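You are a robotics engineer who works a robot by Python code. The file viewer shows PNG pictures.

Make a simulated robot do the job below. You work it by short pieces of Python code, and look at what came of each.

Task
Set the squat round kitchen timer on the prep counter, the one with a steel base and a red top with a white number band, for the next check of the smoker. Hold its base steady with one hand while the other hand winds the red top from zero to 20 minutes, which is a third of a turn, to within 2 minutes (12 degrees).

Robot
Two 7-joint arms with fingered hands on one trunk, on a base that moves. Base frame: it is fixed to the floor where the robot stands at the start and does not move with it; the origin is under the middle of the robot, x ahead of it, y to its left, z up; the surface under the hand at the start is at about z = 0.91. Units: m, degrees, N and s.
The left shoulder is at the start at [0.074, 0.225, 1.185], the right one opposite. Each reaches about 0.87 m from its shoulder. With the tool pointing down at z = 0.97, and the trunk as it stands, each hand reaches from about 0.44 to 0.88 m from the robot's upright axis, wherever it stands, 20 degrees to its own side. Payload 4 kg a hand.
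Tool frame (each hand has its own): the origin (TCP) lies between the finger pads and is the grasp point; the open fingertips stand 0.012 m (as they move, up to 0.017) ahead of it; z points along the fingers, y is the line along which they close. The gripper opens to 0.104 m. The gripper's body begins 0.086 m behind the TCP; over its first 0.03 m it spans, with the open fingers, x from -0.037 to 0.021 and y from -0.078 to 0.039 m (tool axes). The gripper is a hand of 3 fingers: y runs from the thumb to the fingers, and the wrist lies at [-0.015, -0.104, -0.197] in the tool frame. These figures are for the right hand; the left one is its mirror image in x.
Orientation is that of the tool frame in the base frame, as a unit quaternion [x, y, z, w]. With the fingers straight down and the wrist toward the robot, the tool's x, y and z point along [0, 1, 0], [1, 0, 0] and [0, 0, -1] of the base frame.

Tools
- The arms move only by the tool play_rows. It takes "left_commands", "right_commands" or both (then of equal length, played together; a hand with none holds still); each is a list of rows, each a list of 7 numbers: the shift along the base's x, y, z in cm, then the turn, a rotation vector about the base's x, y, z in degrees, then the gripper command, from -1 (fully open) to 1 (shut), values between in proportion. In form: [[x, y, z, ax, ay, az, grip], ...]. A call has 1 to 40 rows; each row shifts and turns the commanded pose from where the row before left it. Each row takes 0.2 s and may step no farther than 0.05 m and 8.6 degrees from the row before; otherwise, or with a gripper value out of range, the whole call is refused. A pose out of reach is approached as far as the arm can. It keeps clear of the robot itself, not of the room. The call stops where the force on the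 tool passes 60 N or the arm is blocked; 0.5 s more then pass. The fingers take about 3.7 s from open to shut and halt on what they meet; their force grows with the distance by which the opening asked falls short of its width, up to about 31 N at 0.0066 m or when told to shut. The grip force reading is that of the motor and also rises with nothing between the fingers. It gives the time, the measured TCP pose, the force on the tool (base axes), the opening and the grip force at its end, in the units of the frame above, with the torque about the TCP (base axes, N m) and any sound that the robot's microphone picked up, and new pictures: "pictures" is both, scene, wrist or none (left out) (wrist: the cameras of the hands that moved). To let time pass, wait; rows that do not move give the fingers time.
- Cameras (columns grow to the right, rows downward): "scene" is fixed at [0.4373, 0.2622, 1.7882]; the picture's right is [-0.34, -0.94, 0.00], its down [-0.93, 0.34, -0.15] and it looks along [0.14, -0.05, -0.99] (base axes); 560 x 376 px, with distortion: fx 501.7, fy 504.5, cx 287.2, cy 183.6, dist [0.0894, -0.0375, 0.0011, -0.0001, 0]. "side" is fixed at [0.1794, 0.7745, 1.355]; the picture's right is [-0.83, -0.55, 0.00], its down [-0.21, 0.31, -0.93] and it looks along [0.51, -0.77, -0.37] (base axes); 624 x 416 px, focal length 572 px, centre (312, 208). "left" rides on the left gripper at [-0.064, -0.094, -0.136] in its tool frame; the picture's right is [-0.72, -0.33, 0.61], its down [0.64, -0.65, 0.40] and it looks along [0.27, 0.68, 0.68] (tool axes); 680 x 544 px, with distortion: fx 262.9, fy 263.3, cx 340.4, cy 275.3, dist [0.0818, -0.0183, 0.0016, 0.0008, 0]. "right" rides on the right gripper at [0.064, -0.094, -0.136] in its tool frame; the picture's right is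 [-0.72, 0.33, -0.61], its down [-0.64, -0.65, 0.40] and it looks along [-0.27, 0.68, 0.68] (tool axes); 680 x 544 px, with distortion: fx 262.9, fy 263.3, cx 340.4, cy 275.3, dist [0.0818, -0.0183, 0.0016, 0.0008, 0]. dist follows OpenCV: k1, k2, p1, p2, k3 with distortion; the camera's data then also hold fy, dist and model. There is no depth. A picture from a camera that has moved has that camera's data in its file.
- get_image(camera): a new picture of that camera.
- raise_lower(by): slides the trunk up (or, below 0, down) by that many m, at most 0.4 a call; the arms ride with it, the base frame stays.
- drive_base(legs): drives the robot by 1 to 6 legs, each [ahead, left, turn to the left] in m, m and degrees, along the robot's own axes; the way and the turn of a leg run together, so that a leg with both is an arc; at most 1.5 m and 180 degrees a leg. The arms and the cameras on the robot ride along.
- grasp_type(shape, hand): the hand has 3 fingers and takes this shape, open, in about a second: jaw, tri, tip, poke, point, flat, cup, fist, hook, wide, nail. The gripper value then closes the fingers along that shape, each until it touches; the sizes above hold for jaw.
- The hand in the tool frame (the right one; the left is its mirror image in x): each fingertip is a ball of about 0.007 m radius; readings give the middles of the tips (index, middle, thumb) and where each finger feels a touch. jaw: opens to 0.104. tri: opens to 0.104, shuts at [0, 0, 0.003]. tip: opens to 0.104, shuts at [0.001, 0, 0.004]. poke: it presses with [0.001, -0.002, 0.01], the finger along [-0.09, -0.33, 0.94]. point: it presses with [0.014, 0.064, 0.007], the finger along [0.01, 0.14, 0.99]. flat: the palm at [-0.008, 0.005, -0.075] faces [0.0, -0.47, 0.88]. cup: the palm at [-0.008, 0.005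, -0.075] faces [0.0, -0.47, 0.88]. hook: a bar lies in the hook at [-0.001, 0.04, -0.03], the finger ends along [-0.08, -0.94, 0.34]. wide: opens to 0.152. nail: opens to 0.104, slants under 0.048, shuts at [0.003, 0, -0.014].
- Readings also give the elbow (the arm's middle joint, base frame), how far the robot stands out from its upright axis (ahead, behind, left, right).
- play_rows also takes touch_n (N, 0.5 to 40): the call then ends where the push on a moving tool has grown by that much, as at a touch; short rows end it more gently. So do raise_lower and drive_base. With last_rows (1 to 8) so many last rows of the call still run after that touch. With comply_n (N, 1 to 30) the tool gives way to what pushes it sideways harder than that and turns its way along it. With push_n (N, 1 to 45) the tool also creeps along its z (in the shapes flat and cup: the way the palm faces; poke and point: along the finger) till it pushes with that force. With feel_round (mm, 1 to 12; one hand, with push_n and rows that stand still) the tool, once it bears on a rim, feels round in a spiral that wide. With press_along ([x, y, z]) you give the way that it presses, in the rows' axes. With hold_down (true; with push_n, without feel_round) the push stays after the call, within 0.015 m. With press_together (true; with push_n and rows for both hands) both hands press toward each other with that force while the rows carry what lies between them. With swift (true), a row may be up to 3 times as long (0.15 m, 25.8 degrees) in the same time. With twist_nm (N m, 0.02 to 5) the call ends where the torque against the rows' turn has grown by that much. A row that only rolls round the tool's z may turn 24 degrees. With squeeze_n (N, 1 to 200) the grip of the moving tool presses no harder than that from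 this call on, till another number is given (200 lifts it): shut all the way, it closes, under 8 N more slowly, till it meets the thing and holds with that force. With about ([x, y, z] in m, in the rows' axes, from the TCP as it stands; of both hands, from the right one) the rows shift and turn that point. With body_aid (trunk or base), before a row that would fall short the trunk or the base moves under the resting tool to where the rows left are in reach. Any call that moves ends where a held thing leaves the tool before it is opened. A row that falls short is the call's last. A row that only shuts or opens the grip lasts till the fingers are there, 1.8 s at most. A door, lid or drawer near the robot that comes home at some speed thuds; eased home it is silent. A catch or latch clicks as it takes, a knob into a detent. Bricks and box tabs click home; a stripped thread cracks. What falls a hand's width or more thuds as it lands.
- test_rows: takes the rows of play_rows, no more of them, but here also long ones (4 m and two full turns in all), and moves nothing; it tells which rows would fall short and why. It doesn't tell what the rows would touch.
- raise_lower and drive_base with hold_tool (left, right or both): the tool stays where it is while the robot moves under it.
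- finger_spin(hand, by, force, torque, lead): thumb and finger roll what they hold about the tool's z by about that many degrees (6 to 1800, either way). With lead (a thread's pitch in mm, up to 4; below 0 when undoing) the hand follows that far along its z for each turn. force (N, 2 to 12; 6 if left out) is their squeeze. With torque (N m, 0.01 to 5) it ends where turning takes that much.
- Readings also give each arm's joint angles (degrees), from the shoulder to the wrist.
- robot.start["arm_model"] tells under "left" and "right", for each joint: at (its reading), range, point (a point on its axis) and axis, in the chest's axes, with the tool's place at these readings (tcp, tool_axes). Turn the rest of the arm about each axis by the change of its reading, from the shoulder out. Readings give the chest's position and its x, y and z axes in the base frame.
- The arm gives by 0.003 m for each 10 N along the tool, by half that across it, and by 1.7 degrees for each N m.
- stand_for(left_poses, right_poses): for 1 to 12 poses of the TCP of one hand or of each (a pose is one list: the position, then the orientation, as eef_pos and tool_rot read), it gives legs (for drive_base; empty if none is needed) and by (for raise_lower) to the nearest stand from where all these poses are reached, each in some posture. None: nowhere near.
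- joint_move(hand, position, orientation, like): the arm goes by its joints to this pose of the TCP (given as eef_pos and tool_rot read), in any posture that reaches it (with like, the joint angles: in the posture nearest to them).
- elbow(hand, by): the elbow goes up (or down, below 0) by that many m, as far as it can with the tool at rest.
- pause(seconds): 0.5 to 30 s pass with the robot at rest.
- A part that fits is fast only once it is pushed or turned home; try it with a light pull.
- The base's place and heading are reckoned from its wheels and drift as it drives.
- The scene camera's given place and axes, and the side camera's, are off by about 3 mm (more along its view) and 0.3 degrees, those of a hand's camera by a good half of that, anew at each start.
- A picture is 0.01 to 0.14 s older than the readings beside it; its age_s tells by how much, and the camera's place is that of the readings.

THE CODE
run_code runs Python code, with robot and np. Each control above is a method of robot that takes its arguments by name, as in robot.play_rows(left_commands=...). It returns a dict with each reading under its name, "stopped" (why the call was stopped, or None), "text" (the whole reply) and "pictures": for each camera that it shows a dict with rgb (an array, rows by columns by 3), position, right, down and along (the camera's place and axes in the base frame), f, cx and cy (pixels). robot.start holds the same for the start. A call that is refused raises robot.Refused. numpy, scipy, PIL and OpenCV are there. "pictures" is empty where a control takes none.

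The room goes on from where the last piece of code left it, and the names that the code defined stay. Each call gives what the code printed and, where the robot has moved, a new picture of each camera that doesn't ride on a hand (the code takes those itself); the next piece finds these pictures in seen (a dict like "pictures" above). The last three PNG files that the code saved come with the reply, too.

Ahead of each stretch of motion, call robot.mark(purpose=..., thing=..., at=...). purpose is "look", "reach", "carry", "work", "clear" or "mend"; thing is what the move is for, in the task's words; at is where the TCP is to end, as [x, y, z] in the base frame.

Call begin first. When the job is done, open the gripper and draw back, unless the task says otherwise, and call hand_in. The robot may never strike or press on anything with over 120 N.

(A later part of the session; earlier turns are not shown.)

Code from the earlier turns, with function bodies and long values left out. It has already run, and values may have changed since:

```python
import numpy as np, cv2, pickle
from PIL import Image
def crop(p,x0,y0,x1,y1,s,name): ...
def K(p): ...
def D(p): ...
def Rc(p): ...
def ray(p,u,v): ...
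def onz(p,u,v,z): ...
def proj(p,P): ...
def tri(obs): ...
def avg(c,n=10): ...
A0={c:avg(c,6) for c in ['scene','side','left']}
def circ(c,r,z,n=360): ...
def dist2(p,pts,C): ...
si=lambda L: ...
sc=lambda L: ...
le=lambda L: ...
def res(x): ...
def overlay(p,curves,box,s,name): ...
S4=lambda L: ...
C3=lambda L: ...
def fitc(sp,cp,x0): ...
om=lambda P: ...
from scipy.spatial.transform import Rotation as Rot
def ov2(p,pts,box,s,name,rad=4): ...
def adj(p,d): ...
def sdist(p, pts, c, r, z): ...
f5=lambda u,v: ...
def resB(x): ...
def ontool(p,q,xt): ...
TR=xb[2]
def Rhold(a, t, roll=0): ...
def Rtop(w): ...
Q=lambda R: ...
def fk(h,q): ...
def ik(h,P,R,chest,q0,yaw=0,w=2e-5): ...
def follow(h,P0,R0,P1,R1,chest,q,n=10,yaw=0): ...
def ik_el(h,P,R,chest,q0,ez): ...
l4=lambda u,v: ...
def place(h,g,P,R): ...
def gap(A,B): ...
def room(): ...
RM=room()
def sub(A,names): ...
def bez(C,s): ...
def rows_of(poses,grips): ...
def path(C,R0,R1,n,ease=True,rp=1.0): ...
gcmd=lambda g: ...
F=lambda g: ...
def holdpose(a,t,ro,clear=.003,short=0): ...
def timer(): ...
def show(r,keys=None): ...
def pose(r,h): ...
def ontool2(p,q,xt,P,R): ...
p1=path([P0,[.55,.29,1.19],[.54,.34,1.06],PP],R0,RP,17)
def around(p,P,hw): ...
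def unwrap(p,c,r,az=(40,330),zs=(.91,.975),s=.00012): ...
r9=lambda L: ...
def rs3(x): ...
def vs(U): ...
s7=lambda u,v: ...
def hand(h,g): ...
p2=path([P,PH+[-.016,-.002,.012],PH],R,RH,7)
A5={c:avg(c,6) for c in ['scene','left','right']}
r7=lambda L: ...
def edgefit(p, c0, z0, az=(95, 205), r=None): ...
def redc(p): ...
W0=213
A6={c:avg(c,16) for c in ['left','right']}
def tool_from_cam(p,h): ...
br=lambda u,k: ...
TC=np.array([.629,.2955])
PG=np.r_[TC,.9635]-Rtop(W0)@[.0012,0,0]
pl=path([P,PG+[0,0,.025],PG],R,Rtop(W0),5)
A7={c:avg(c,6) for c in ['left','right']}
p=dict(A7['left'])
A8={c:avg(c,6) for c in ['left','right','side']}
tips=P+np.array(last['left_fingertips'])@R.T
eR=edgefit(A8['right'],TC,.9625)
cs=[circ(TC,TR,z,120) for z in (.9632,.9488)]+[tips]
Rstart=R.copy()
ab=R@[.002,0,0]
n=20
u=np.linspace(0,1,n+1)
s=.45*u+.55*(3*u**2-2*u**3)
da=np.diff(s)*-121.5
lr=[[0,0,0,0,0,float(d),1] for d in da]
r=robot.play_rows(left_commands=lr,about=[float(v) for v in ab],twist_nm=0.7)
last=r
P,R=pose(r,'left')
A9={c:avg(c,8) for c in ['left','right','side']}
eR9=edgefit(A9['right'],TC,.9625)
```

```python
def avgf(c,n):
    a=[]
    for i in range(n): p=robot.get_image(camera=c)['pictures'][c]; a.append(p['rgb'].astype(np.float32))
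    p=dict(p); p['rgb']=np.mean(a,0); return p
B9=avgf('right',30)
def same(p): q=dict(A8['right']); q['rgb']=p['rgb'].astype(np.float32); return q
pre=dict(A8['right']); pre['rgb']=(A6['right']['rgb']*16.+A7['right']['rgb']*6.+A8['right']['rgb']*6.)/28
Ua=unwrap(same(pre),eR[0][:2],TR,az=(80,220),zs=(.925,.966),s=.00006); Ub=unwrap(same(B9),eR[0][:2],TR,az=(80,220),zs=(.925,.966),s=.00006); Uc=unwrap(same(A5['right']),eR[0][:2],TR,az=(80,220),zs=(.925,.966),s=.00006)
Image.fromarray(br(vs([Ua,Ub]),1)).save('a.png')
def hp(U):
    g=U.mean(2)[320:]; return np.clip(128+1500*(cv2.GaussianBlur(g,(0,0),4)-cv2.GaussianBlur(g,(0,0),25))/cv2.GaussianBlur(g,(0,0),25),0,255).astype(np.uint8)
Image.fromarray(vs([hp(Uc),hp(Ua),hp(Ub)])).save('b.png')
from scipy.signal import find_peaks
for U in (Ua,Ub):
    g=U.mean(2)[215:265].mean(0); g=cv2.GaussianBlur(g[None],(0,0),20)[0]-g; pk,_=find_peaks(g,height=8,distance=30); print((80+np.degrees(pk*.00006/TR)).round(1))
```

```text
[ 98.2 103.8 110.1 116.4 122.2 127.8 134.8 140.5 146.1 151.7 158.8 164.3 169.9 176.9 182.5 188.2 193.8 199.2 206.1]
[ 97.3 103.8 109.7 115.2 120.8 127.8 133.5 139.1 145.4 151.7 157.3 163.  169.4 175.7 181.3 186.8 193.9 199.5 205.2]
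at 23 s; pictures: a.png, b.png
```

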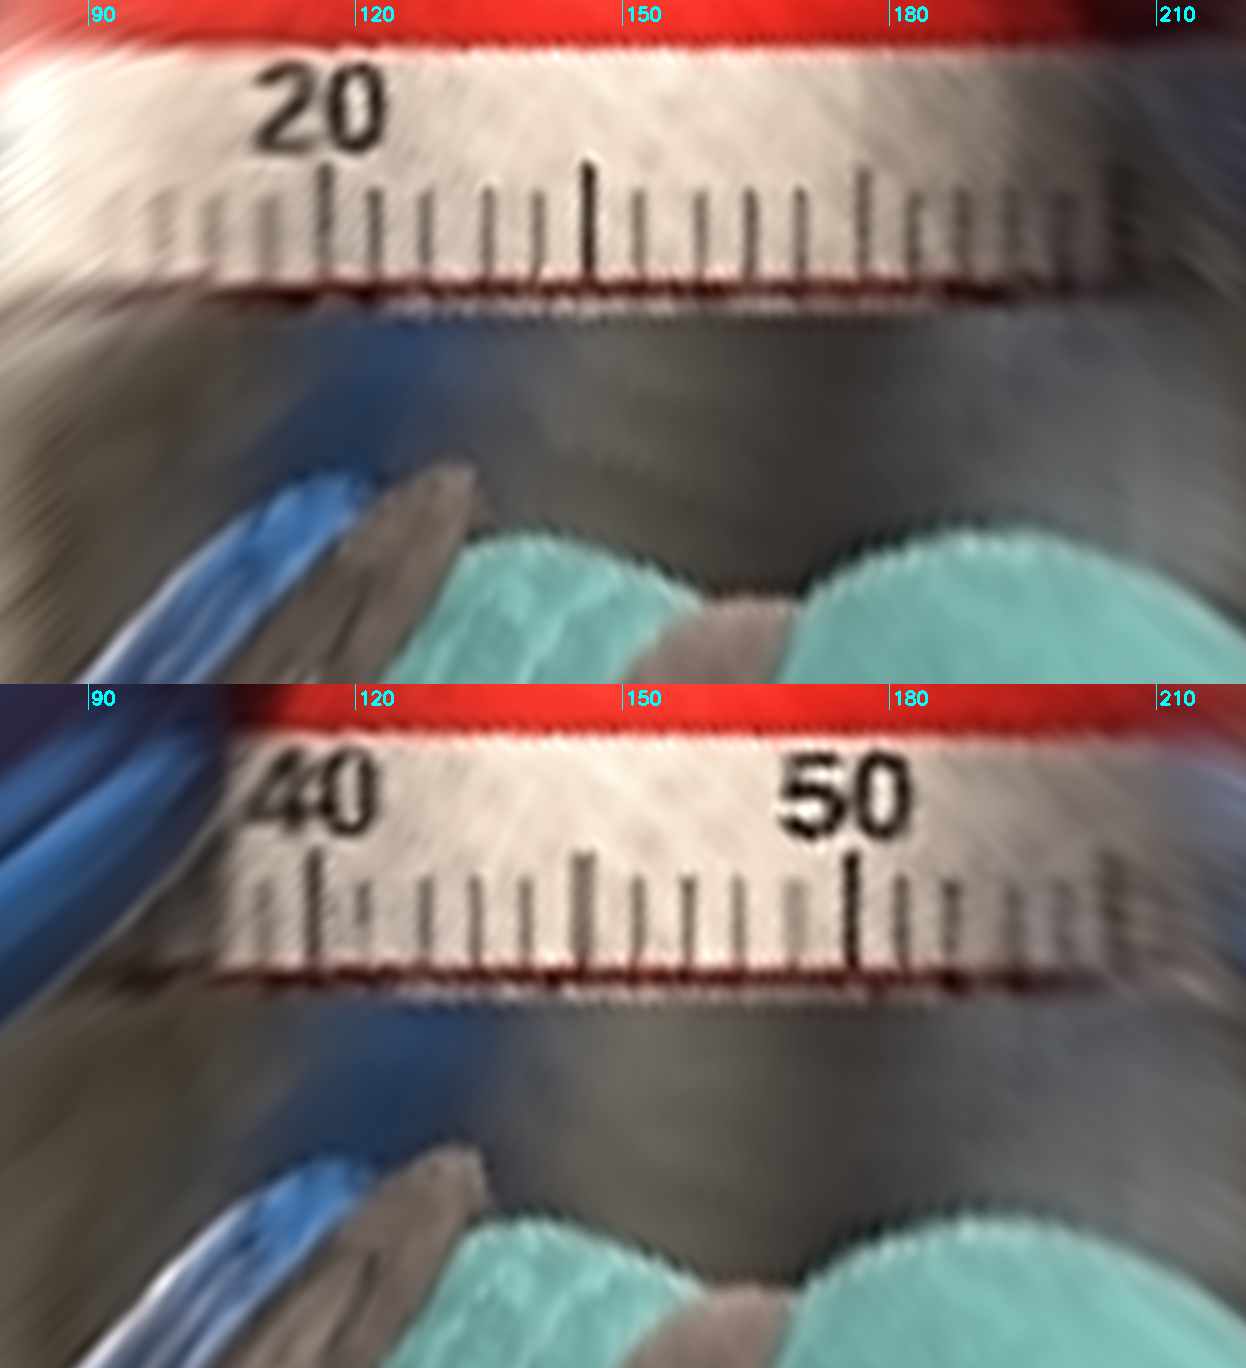

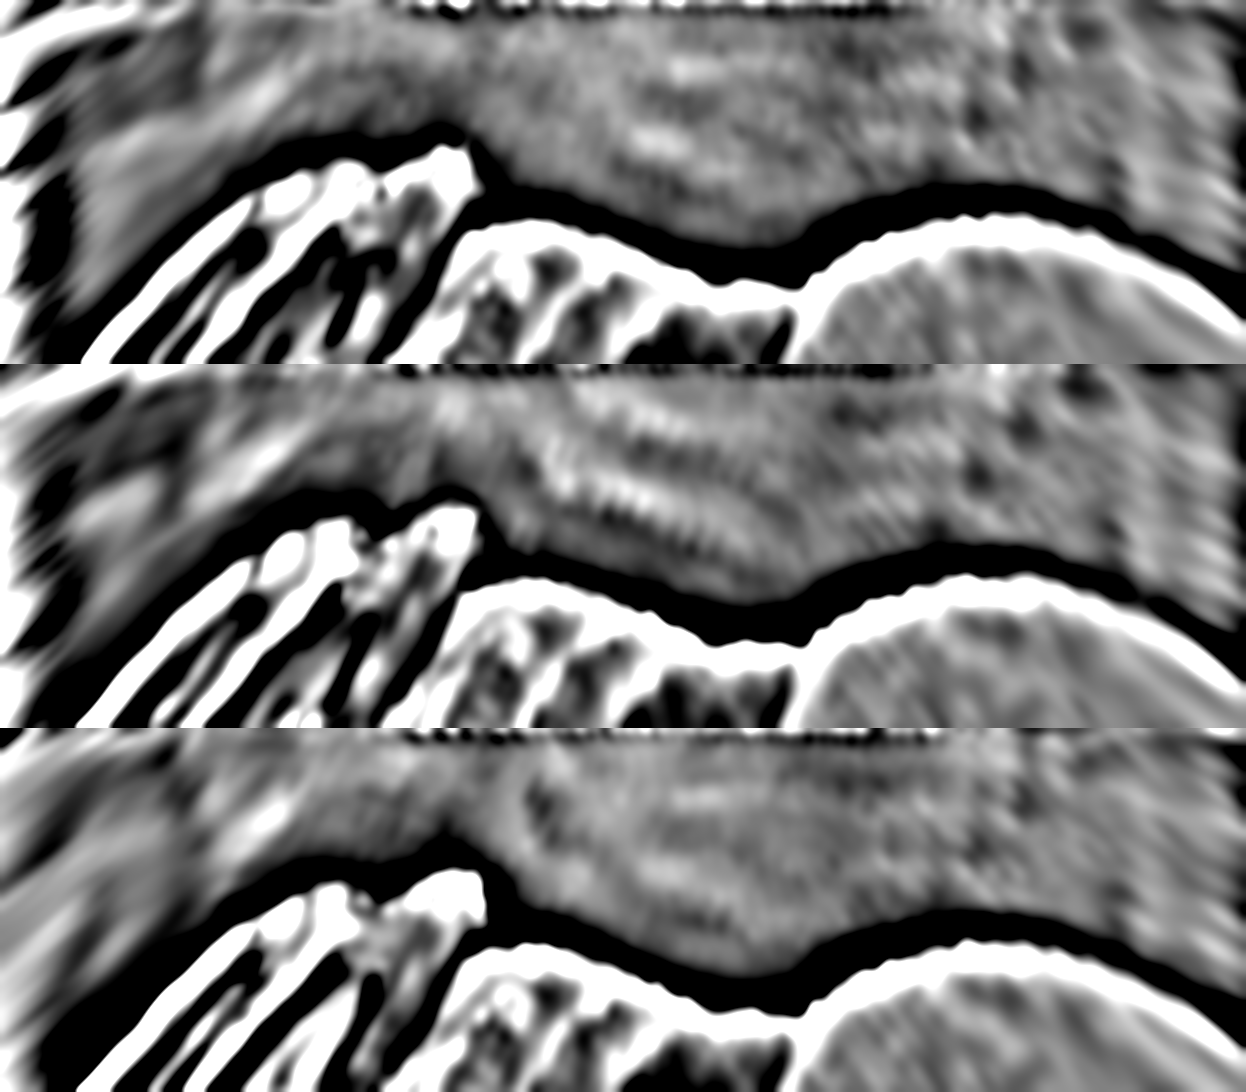

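```python
P,R=pose(last,'left'); PE=np.array([.56,.47,1.17])
pl=path([P,P+[0,0,.10],P+[-.0,.04,.2],PE],R,Rtop(140),14,rp=2.0)
H=place('right',.054,*pose(last,'right'))
print([ (F(gap(place('left',.074,a,b),H)),F(gap(place('left',.074,a,b),RM)),F(gap(place('left',.074,a,b),timer()))) for a,b in pl])
g=gcmd(.073)
lr=[[0,0,0,0,0,0,g]]+rows_of(pl,[g]*5+[-1]*20)
t=robot.test_rows(left_commands=lr)['text']; print(t)
ok=t.startswith('every row') and min(min(gap(place('left',.074,a,b),X)[0] for X in (H,RM,timer())) for a,b in pl)>1.5
if ok:
    robot.mark(purpose='clear',thing="timer's red top",at=[float(v) for v in PE])
    r=robot.play_rows(left_commands=lr); last=r; print(r['text'])
    B10=avgf('right',20)
    Ud=unwrap(same(B10),eR[0][:2],TR,az=(80,220),zs=(.925,.966),s=.00006)
    Image.fromarray(br(vs([Uc,Ud]),1)).save('a.png'); Image.fromarray(vs([hp(Uc),hp(Ud)])).save('b.png')
    for U in (Uc,Ud):
        g=U.mean(2)[215:265].mean(0); g=cv2.GaussianBlur(g[None],(0,0),20)[0]-g; pk,_=find_peaks(g,height=8,distance=30); print((80+np.degrees(pk*.00006/TR)).round(1))
```

```text
[((6.0, 'idx', 'idx'), (14.3, 'th', 'bowl'), (6.2, 'idx', 't')), ((16.6, 'idx', 'idx'), (16.6, 'th', 'bowl'), (8.0, 'idx', 't')), ((30.9, 'idx', 'idx'), (25.4, 'th', 'bowl'), (17.8, 'idx', 't')), ((47.9, 'idx', 'idx'), (41.1, 'th', 'bowl'), (33.5, 'idx', 't')), ((66.9, 'idx', 'idx'), (53.2, 'idx', 'jug'), (52.0, 'mid', 't')), ((87.1, 'idx', 'idx'), (59.9, 'idx', 'jug'), (73.0, 'mid', 't')), ((92.6, 'th', 'cam'), (72.1, 'idx', 'jug'), (95.0, 'mid', 't')), ((93.4, 'th', 'cam'), (89.9, 'idx', 'jug'), (116.7, 'mid', 't')), ((97.1, 'th', 'cam'), (109.1, 'idx', 'spout'), (135.8, 'mid', 't')), ((103.4, 'th', 'cam'), (129.3, 'idx', 'spout'), (152.9, 'idx', 't')), ((110.6, 'th', 'cam'), (150.6, 'idx', 'spout'),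 (168.6, 'idx', 't')), ((119.1, 'th', 'cam'), (172.1, 'idx', 'spout'), (183.8, 'idx', 't')), ((128.1, 'idx', 'cam'), (190.3, 'idx', 'bowl'), (198.4, 'idx', 't')), ((131.8, 'idx', 'cam'), (193.7, 'idx', 'bowl'), (211.9, 'idx', 't')), ((135.8, 'idx', 'cam'), (194.6, 'mid', 'bowl'), (223.0, 'idx', 't'))]
every row is in reach
left fingertips at the last pose, as now bent (base frame): [[0.581, 0.443, 1.165], [0.593, 0.455, 1.165], [0.532, 0.492, 1.166]]
clock: 27.4
left_eef_pos: [0.5582, 0.4705, 1.1694]
left_tool_rot: [0.907, 0.421, 0.0, -0.002]
left_wrist_force: [0.4, -0.7, 0.9]
left_moment: [-0.01, -0.01, -0.02]
left_finger_gap: 0.097
left_finger_force: 0.0
left_shape: jaw
left_fingertips: [[-0.0064, 0.0542, 0.0046], [0.0108, 0.0585, 0.0035], [0.0005, -0.0599, 0.0001]]
left_joint angles: [63.4, 79.7, -33.2, 90.7, 102.1, -79.5, -12.3]
left_elbow: [0.214, 0.6444, 1.2295]
right_eef_pos: [0.6208, 0.2939, 0.9279]
right_tool_rot: [0.845, 0.111, 0.519, -0.071]
right_wrist_force: [0.6, -0.2, 2.2]
right_moment: [0.02, 0.02, -0.01]
right_finger_gap: 0.0514
right_finger_force: 20.0
right_shape: tip
right_fingertips: [[0.0002, 0.0342, 0.0044], [-0.0091, -0.0015, -0.0588], [-0.0002, -0.034, 0.0029]]
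right_touch: [[0.0003, 0.0312, 0.0043], -, [-0.0008, -0.0295, 0.0036]]
right_joint angles: [65.5, -6.0, -71.5, 61.5, -7.7, -100.0, 172.6]
right_elbow: [0.3213, 0.0386, 1.0479]
left joints allow a turn about the tool's z of: [70.0, -190.0]
trunk travel left (down, up): [-0.599, 0.341]
robot x, y, heading: [-0.0289, 0.1447, 0.2]
stands out: [0.674, 0.329, 0.572, 0.304]
chest position: [-0.0262, 0.1491, 1.1846]
chest axes: [[1.0, 0.002, -0.0022], [-0.002, 1.0, -0.0026], [0.0022, 0.0026, 1.0]]
[ 97.8 103.6 110.  116.4 122.2 127.8 134.8 140.5 146.1 151.8 158.8 164.4 170.1 177.  182.5 188.3 193.9 199.4 206.1]
[ 98.8 104.5 111.  116.7 122.2 129.  134.6 140.3 146.6 153.  158.6 164.2 170.6 176.9 182.5 188.3 195.5 201.2 207.3]
at 31 s; pictures: scene, side, a.png, b.png
```

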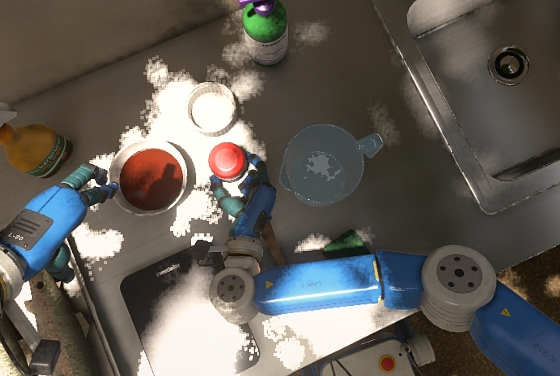

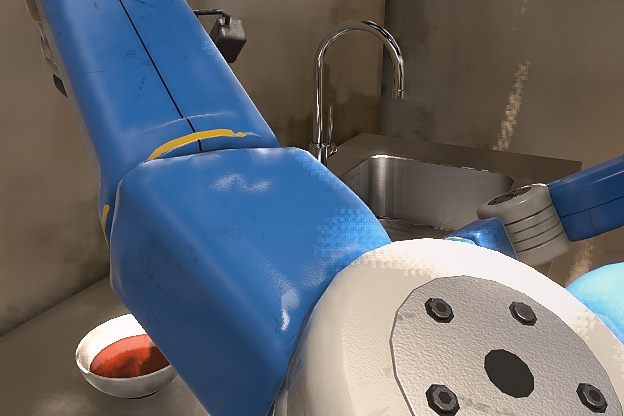

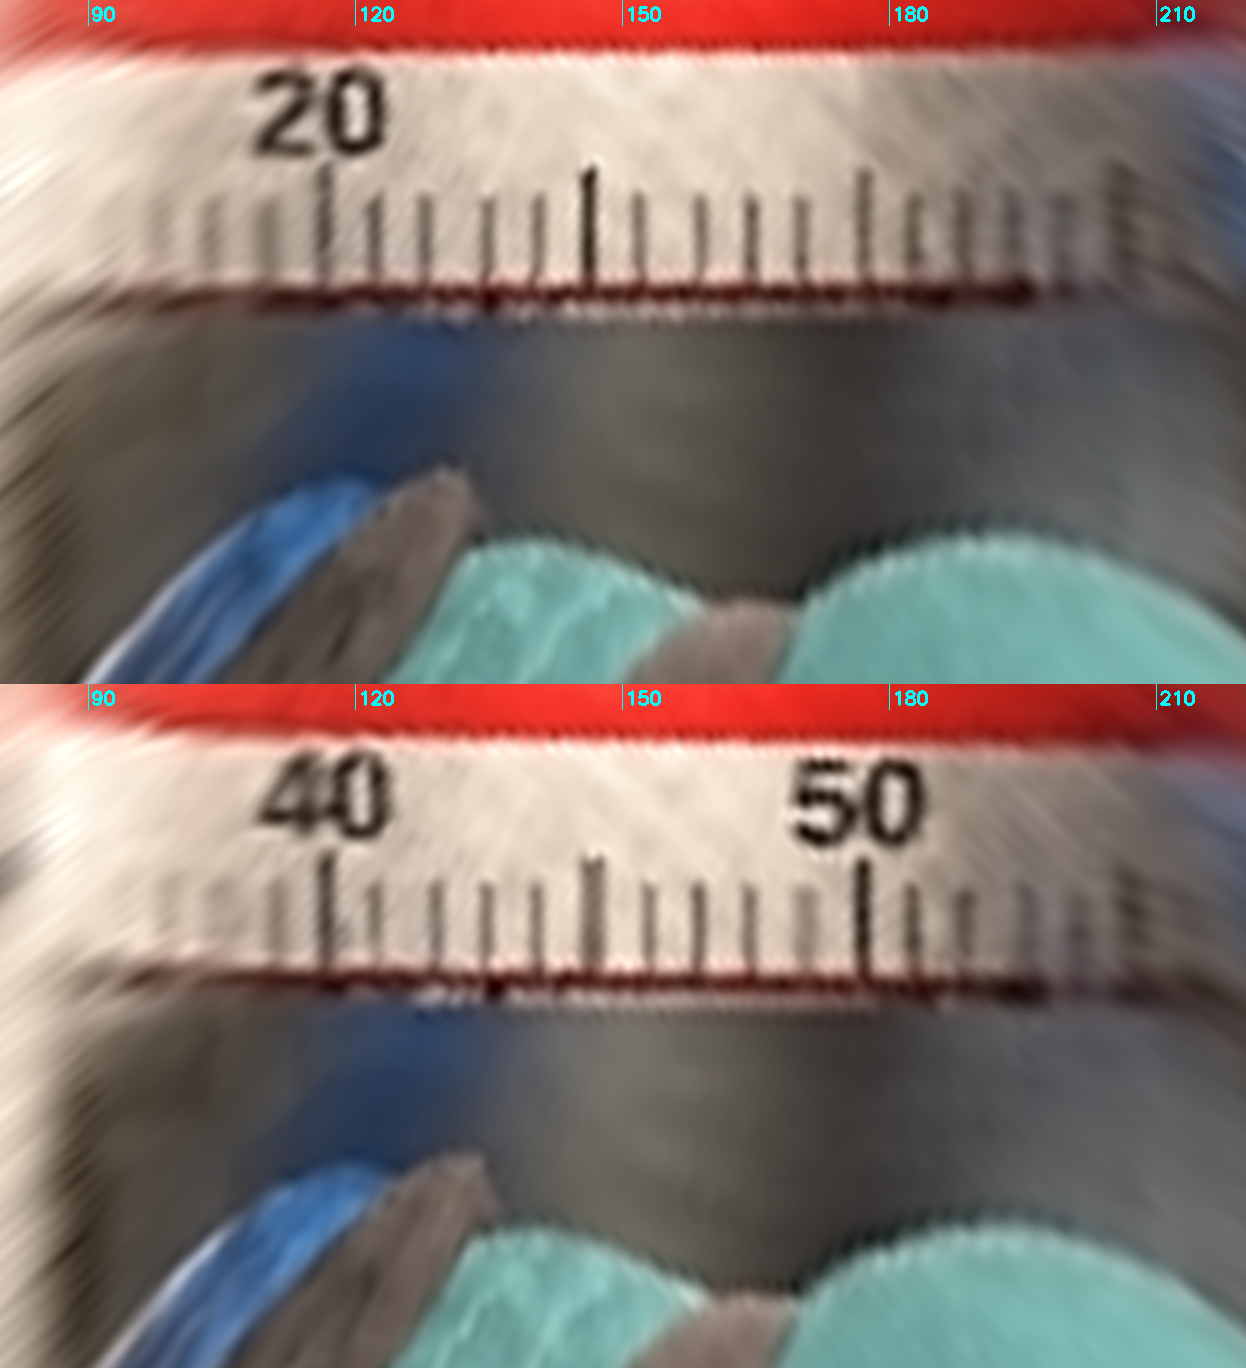

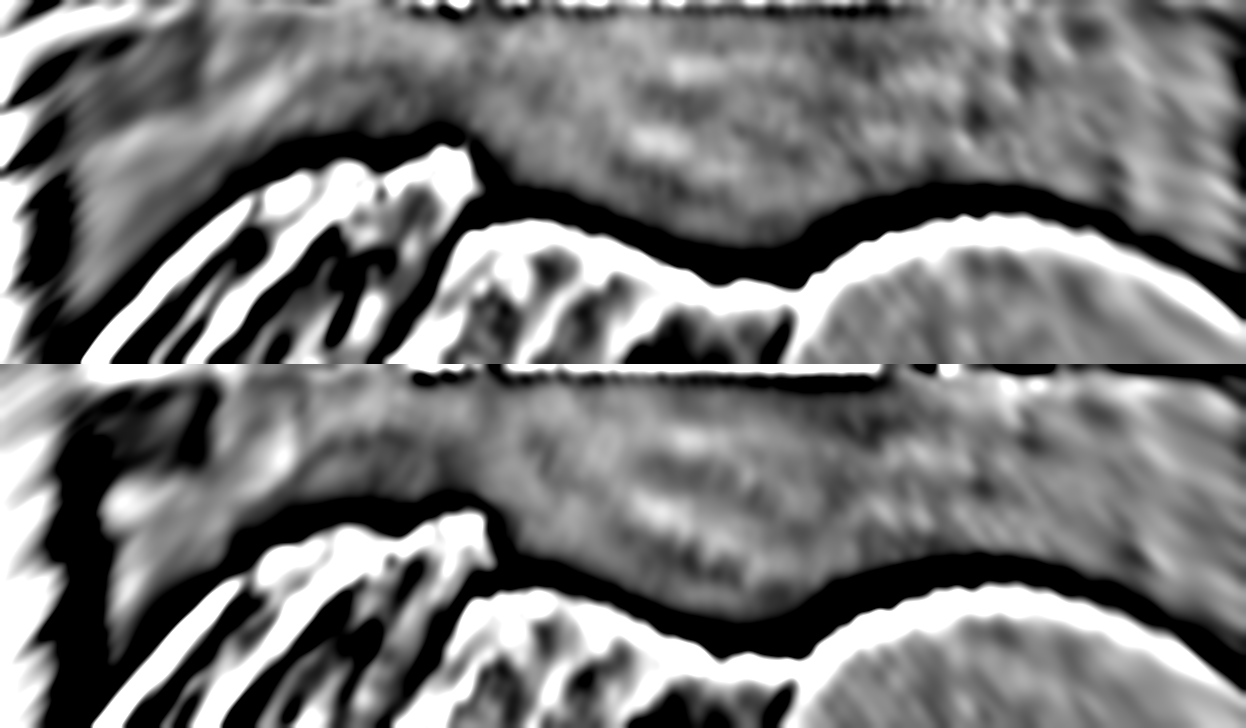

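```python
P,R=pose(last,'right'); PE=np.array([.525,.29,1.09]); RE=Rhold(16,42,0)
pr=path([P,P+[-.03,-.002,.018],[.55,.315,1.0],PE],R,RE,13)
L=place('left',.104,*pose(last,'left'))
q=np.array(last['right_joint angles']); ch=np.array(last['chest position']); mins=[]
for i,(a,b) in enumerate(pr):
    Hh=place('right',.078 if i<6 else .104,a,b); q,e,pts=ik('right',a,b,ch,q)
    print(a.round(3),q.round(0),round(e,4),pts[3].round(3),F(gap(Hh,RM)),F(gap(Hh,L)),F(gap(Hh,timer()))); mins.append(min(gap(Hh,RM)[0],gap(Hh,L)[0]))
g=gcmd(.076)
rr=[[0,0,0,0,0,0,g]]+rows_of(pr,[g]*5+[-1]*20)
t=robot.test_rows(right_commands=rr)['text']; print(t)
if t.startswith('every row') and min(mins)>7:
    robot.mark(purpose='clear',thing="timer's steel base",at=[float(v) for v in PE])
    r=robot.play_rows(right_commands=rr); last=r; print(r['text'])
    AE={c:avg(c,8) for c in ['scene','left','right']}
    crop(AE['right'],*around(AE['right'],[*TC,.945],60),10,'a.png')
    Image.fromarray(np.hstack([cv2.resize(p['rgb'][70:310,90:400],None,fx=3,fy=3,interpolation=cv2.INTER_CUBIC) for p in (A0['scene'],AE['scene'])])).save('b.png')
    Image.fromarray(np.hstack([cv2.resize(p['rgb'][130:190,197:257],None,fx=12,fy=12,interpolation=cv2.INTER_CUBIC) for p in (A0['scene'],AE['scene'])])).save('c.png')
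    print(redc(A0['scene']),redc(AE['scene']))
```

```text
[0.621 0.294 0.928] [ 65.  -7. -71.  60.  -9. -99. 172.] 0.0 [0.318 0.044 1.046] (9.6, 'mid', 'brush') (137.4, 'cam', 'idx') (1.5, 'mid', 't')
[0.617 0.294 0.931] [  65.   -7.  -70.   61.   -8. -100.  171.] 0.0 [0.319 0.042 1.046] (10.0, 'mid', 'brush') (136.5, 'cam', 'idx') (5.0, 'mid', 't')
[0.611 0.294 0.935] [  65.   -6.  -70.   63.   -8. -102.  170.] 0.0 [0.32  0.04  1.047] (11.1, 'mid', 'brush') (135.1, 'cam', 'idx') (7.5, 'idx', 't')
[0.603 0.295 0.941] [  65.   -6.  -70.   65.   -7. -104.  169.] 0.0 [0.322 0.038 1.048] (14.2, 'mid', 'brush') (132.9, 'cam', 'idx') (7.6, 'idx', 't')
[0.595 0.296 0.95 ] [  66.   -6.  -69.   68.   -6. -106.  167.] 0.0 [0.323 0.037 1.051] (20.5, 'mid', 'brush') (130.1, 'cam', 'idx') (8.9, 'idx', 't')
[0.586 0.298 0.961] [  66.   -5.  -68.   70.   -5. -109.  165.] 0.0 [0.325 0.037 1.054] (27.8, 'palm', 'jug') (127.4, 'cam', 'idx') (11.8, 'idx', 't')
[0.576 0.3   0.974] [  67.   -5.  -67.   73.   -4. -111.  164.] 0.0 [0.328 0.038 1.059] (27.7, 'idx', 'jug') (123.5, 'cam', 'th') (25.2, 'idx', 't')
[0.566 0.301 0.99 ] [  68.   -5.  -65.   75.   -2. -114.  162.] 0.0 [0.33  0.039 1.065] (26.8, 'idx', 'jug') (118.6, 'cam', 'th') (36.0, 'idx', 't')
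[0.557 0.302 1.007] [  59.  -12.  -53.   77.  -22. -115.  146.] 0.0 [0.298 0.056 1.025] (24.5, 'idx', 'spout') (115.3, 'cam', 'th') (51.1, 'idx', 't')
[0.548 0.301 1.026] [  54.  -16.  -46.   79.  -33. -115.  137.] 0.0 [0.277 0.073 1.011] (15.7, 'idx', 'spout') (114.1, 'cam', 'th') (68.6, 'idx', 't')
[0.54  0.299 1.044] [  52.  -21.  -41.   81.  -40. -115.  129.] 0.0 [0.261 0.088 1.006] (7.4, 'idx', 'spout') (115.2, 'cam', 'th') (87.1, 'idx', 't')
[0.534 0.297 1.062] [  51.  -23.  -38.   83.  -45. -115.  123.] 0.0025 [0.252 0.097 1.005] (3.5, 'idx', 'spout') (109.5, 'cam', 'cam') (105.2, 'idx', 't')
[0.529 0.293 1.078] [  50.  -23.  -37.   86.  -46. -115.  120.] 0.0096 [0.252 0.097 1.004] (15.6, 'idx', 'spout') (100.7, 'cam', 'cam') (121.5, 'idx', 't')
[0.525 0.29  1.09 ] [  50.  -23.  -37.   88.  -46. -115.  117.] 0.015 [0.252 0.096 1.004] (27.9, 'idx', 'spout') (95.3, 'cam', 'cam') (134.4, 'idx', 't')
right hand would fall short: row 10, 11, 12, 13, 14 (row 10: the arm would meet the robot's body; short by 0.009 m and 1.0 degrees; another posture of the arm reaches the last pose; with body_aid the robot looks for a place from which the rows are in reach)
right fingertips at the last pose, as now bent (base frame): [[0.537, 0.257, 1.087], [0.476, 0.277, 1.123], [0.518, 0.322, 1.088]]
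at 33 s; pictures: scene, side
```

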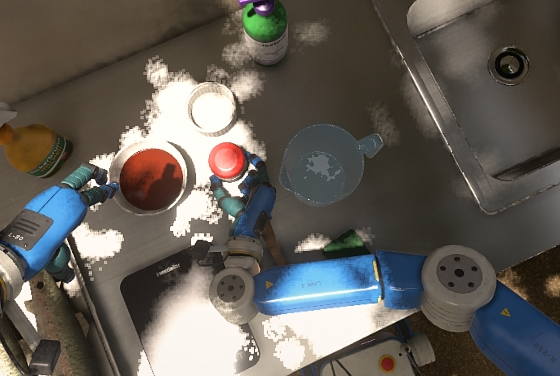

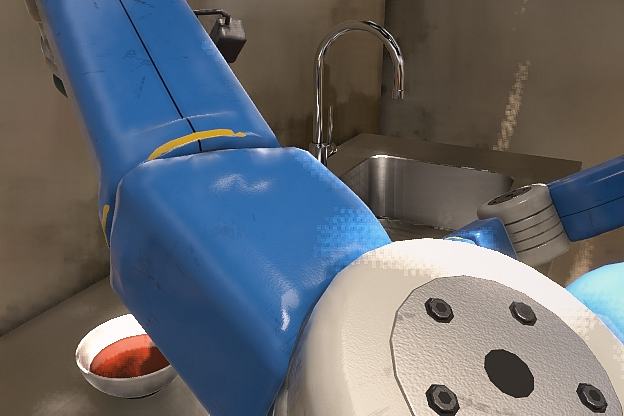

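```python
P,R=pose(last,'right')
PE,RE=p1[7]; print(PE)
pr=[(P,R),p2[6],p2[4],p2[2],p1[17],p1[16]]+[p1[i] for i in range(15,6,-1)]
q=np.array(last['right_joint angles']); mins=[]
for i,(a,b) in enumerate(pr):
    Hh=place('right',.078 if i<9 else .104,a,b); q,e,pts=ik('right',a,b,ch,q)
    print(a.round(3),q.round(0),round(e,4),pts[3].round(3),F(gap(Hh,RM)),F(gap(Hh,L)),F(gap(Hh,timer()))); mins.append(min(gap(Hh,RM)[0],gap(Hh,L)[0]))
g=gcmd(.076)
rr=[[0,0,0,0,0,0,g]]+rows_of(pr,[g]*8+[-1]*20)
t=robot.test_rows(right_commands=rr)['text']; print(t)
if t.startswith('every row') and min(mins)>7:
    robot.mark(purpose='clear',thing="timer's steel base",at=[float(v) for v in PE])
    r=robot.play_rows(right_commands=rr); last=r; print(r['text'])
    AE={c:avg(c,8) for c in ['scene','left','right']}
    crop(AE['right'],*around(AE['right'],[*TC,.945],60),10,'a.png')
    Image.fromarray(np.hstack([cv2.resize(p['rgb'][70:310,90:400],None,fx=3,fy=3,interpolation=cv2.INTER_CUBIC) for p in (A0['scene'],AE['scene'])])).save('b.png')
    Image.fromarray(np.hstack([cv2.resize(p['rgb'][130:190,197:257],None,fx=12,fy=12,interpolation=cv2.INTER_CUBIC) for p in (A0['scene'],AE['scene'])])).save('c.png')
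    print(redc(A0['scene']),redc(AE['scene']))
```

```text
[0.5568 0.2741 1.1368]
[0.621 0.294 0.928] [ 65.  -7. -71.  60.  -9. -99. 172.] 0.0 [0.318 0.044 1.046] (9.6, 'mid', 'brush') (137.4, 'cam', 'idx') (1.5, 'mid', 't')
[0.618 0.294 0.93 ] [  65.   -7.  -71.   60.   -9. -100.  171.] 0.0 [0.318 0.045 1.047] (9.8, 'mid', 'brush') (136.2, 'cam', 'idx') (4.2, 'mid', 't')
[0.608 0.295 0.94 ] [  66.   -7.  -70.   62.   -8. -103.  170.] 0.0 [0.319 0.046 1.05 ] (14.2, 'mid', 'brush') (130.8, 'cam', 'idx') (7.6, 'idx', 't')
[0.597 0.299 0.956] [  67.   -8.  -68.   64.   -6. -107.  168.] 0.0 [0.32  0.051 1.056] (26.6, 'mid', 'brush') (121.9, 'cam', 'idx') (6.7, 'idx', 't')
[0.59  0.303 0.97 ] [  68.   -9.  -67.   65.   -6. -110.  167.] 0.0 [0.321 0.056 1.062] (28.7, 'th', 'bowl') (115.2, 'cam', 'idx') (7.7, 'idx', 't')
[0.585 0.307 0.98 ] [  69.   -8.  -67.   68.   -4. -110.  164.] 0.0 [0.325 0.052 1.067] (32.8, 'th', 'bowl') (110.5, 'cam', 'th') (12.0, 'idx', 't')
[0.58  0.31  0.992] [  70.   -6.  -66.   71.   -3. -111.  159.] 0.0 [0.331 0.046 1.073] (33.0, 'idx', 'spout') (106.0, 'cam', 'th') (20.8, 'idx', 't')
[0.574 0.313 1.007] [  72.   -4.  -66.   75.   -0. -112.  154.] 0.0 [0.337 0.04  1.082] (28.6, 'idx', 'spout') (103.0, 'cam', 'th') (34.7, 'idx', 't')
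[0.568 0.315 1.024] [  73.   -3.  -65.   79.    2. -113.  149.] 0.0 [0.345 0.033 1.093] (28.0, 'idx', 'spout') (101.2, 'cam', 'th') (51.0, 'idx', 't')
[0.563 0.315 1.043] [  75.   -0.  -63.   83.    6. -113.  143.] 0.0 [0.352 0.025 1.105] (33.5, 'idx', 'spout') (102.5, 'cam', 'th') (71.7, 'idx', 't')
[0.559 0.312 1.062] [  77.    2.  -61.   86.   10. -113.  136.] 0.0 [0.359 0.015 1.12 ] (39.7, 'mid', 'spout') (104.6, 'cam', 'th') (91.7, 'idx', 't')
[0.557 0.307 1.083] [  79.    5.  -59.   89.   14. -113.  129.] 0.0 [0.366 0.004 1.135] (51.6, 'mid', 'spout') (99.5, 'cam', 'cam') (112.0, 'idx', 't')
[0.555 0.299 1.102] [  81.    8.  -57.   91.   19. -112.  122.] 0.0 [ 0.372 -0.008  1.15 ] (67.0, 'mid', 'spout') (94.8, 'cam', 'cam') (131.8, 'idx', 't')
[0.555 0.288 1.121] [  83.   11.  -54.   92.   24. -112.  114.] 0.0 [ 0.376 -0.022  1.164] (80.4, 'idx', 'jug') (97.0, 'cam', 'cam') (150.1, 'idx', 't')
[0.557 0.274 1.137] [  84.   14.  -52.   93.   29. -111.  107.] 0.0 [ 0.38  -0.036  1.177] (91.2, 'idx', 'jug') (106.0, 'cam', 'cam') (166.4, 'idx', 't')
every row is in reach
right fingertips at the last pose, as now bent (base frame): [[0.587, 0.257, 1.139], [0.532, 0.252, 1.186], [0.529, 0.291, 1.128]]
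clock: 40.3
left_eef_pos: [0.558, 0.47, 1.17]
left_tool_rot: [0.907, 0.421, 0.001, -0.002]
left_wrist_force: [-0.8, 0.5, 0.1]
left_moment: [0.02, 0.01, 0.01]
left_finger_gap: 0.097
left_finger_force: 0.1
left_shape: jaw
left_fingertips: [[-0.0066, 0.0574, 0.003], [0.0108, 0.0585, 0.0035], [0.0005, -0.0599, 0.0001]]
left_joint angles: [63.5, 79.8, -33.3, 90.7, 102.3, -79.5, -12.4]
left_elbow: [0.2144, 0.6475, 1.2287]
right_eef_pos: [0.5564, 0.2726, 1.1343]
right_tool_rot: [0.838, 0.503, 0.213, -0.018]
right_wrist_force: [-0.7, -0.1, -0.1]
right_moment: [-0.02, -0.01, -0.01]
right_finger_gap: 0.104
right_finger_force: 0.0
right_shape: tip
right_fingertips: [[0.0001, 0.0586, 0.0025], [-0.0091, -0.0042, -0.0479], [0.0007, -0.0596, 0.0013]]
right_joint angles: [93.4, 20.9, -62.8, 95.1, 42.1, -104.4, 117.5]
right_elbow: [0.3847, -0.0579, 1.2346]
right joints allow a turn about the tool's z of: [70.0, -250.0]
trunk travel left (down, up): [-0.599, 0.341]
robot x, y, heading: [-0.0289, 0.1447, 0.2]
stands out: [0.659, 0.329, 0.572, 0.311]
chest position: [-0.0266, 0.1486, 1.1832]
chest axes: [[1.0, 0.002, -0.0027], [-0.002, 1.0, -0.0019], [0.0027, 0.0019, 1.0]]
[0.6298 0.2972 0.964 ] [0.6304 0.2962 0.964 ]
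at 45 s; pictures: scene, side, a.png, b.png, c.png
```

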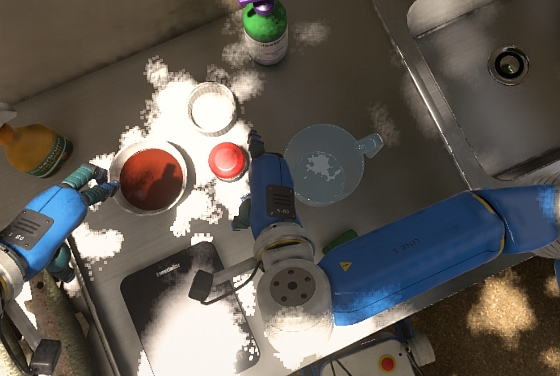

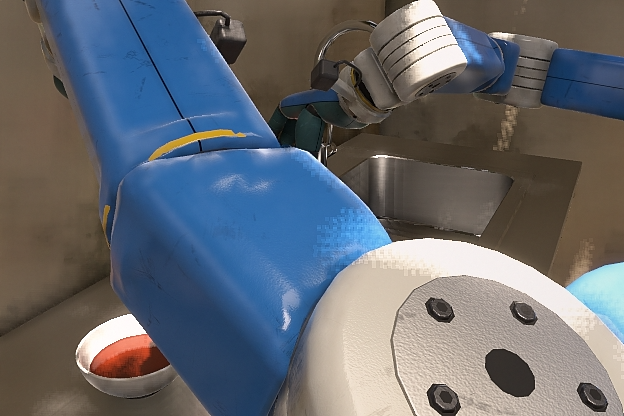

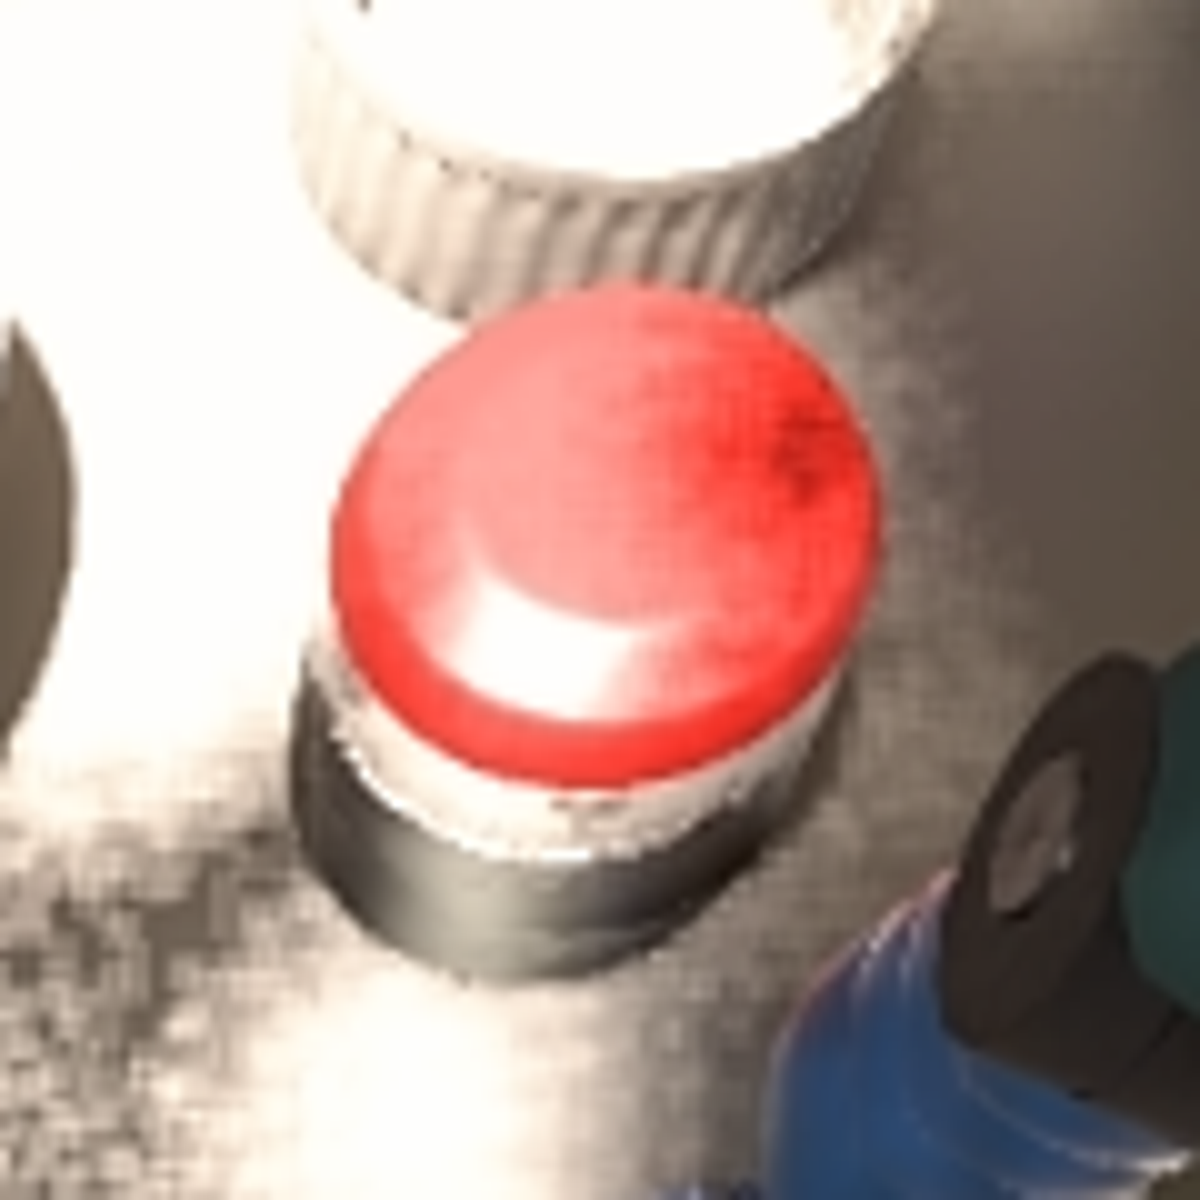

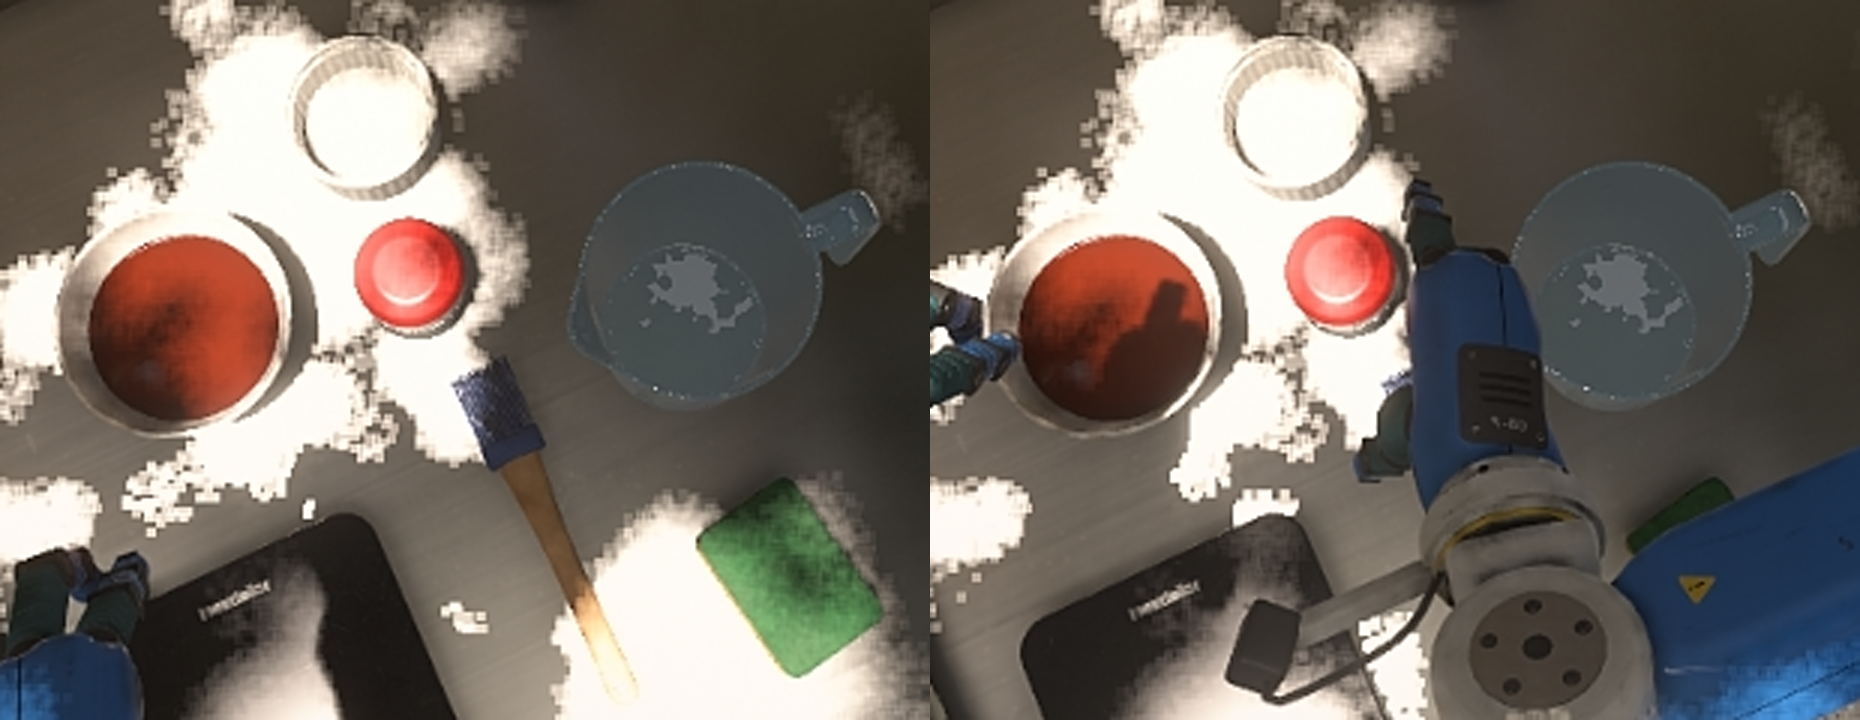

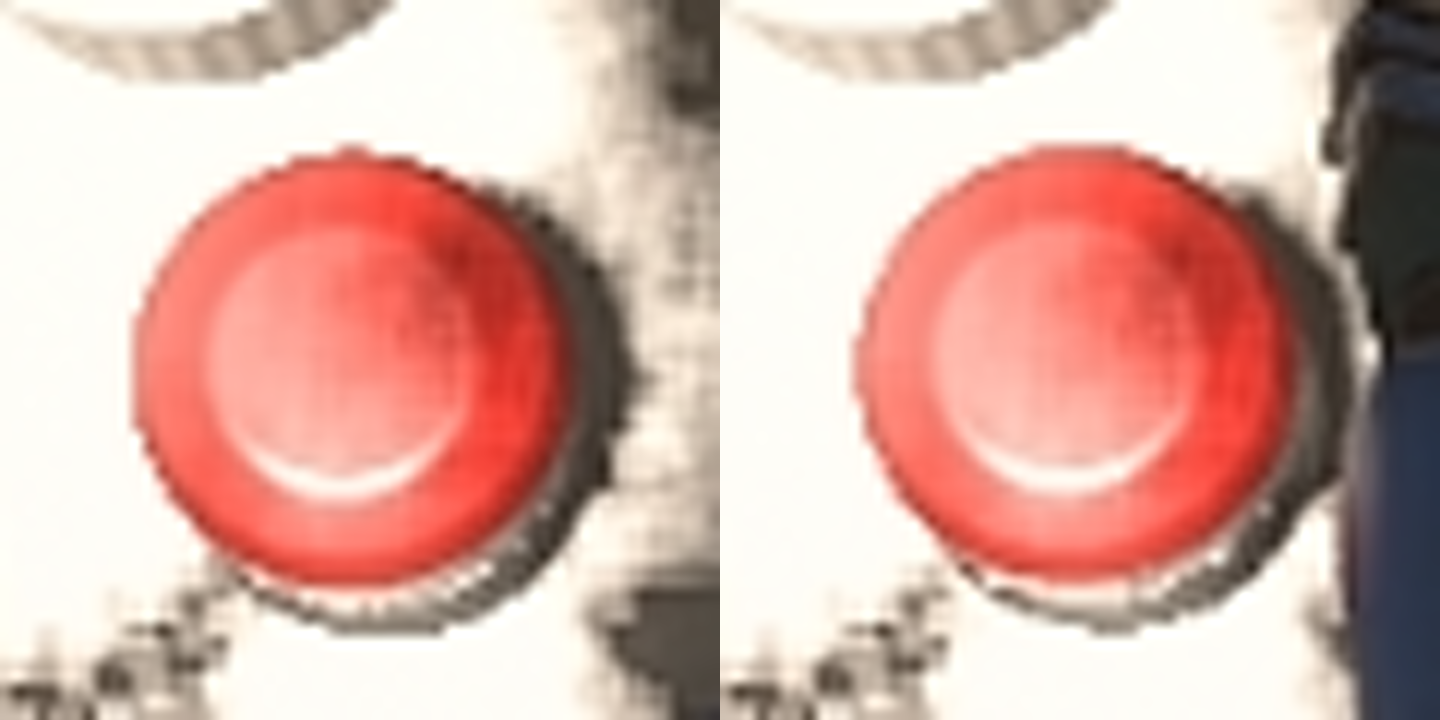

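```python
pR=avg('right',3); pL=avg('left',3)
e1=edgefit(pR,TC,.9625,az=(115,225)); e2=edgefit(pL,TC,.9625,az=(80,190)); print(e1,e2)
Image.fromarray(vs([unwrap(pR,e1[0][:2],TR,az=(60,260),zs=(.915,.975),s=.0001),unwrap(pL,e2[0][:2],TR,az=(60,260),zs=(.915,.975),s=.0001)])).save('a.png')
Image.fromarray(pL['rgb']).resize((1360,1088),Image.BICUBIC).save('left.png')
```

```text
(array([0.6239, 0.2979, 0.9735]), np.float64(0.10166001793466084), 25) (array([0.6256, 0.2984, 0.969 ]), np.float64(0.07404104244085932), 26)
at 48 s; pictures: a.png, left.png
```

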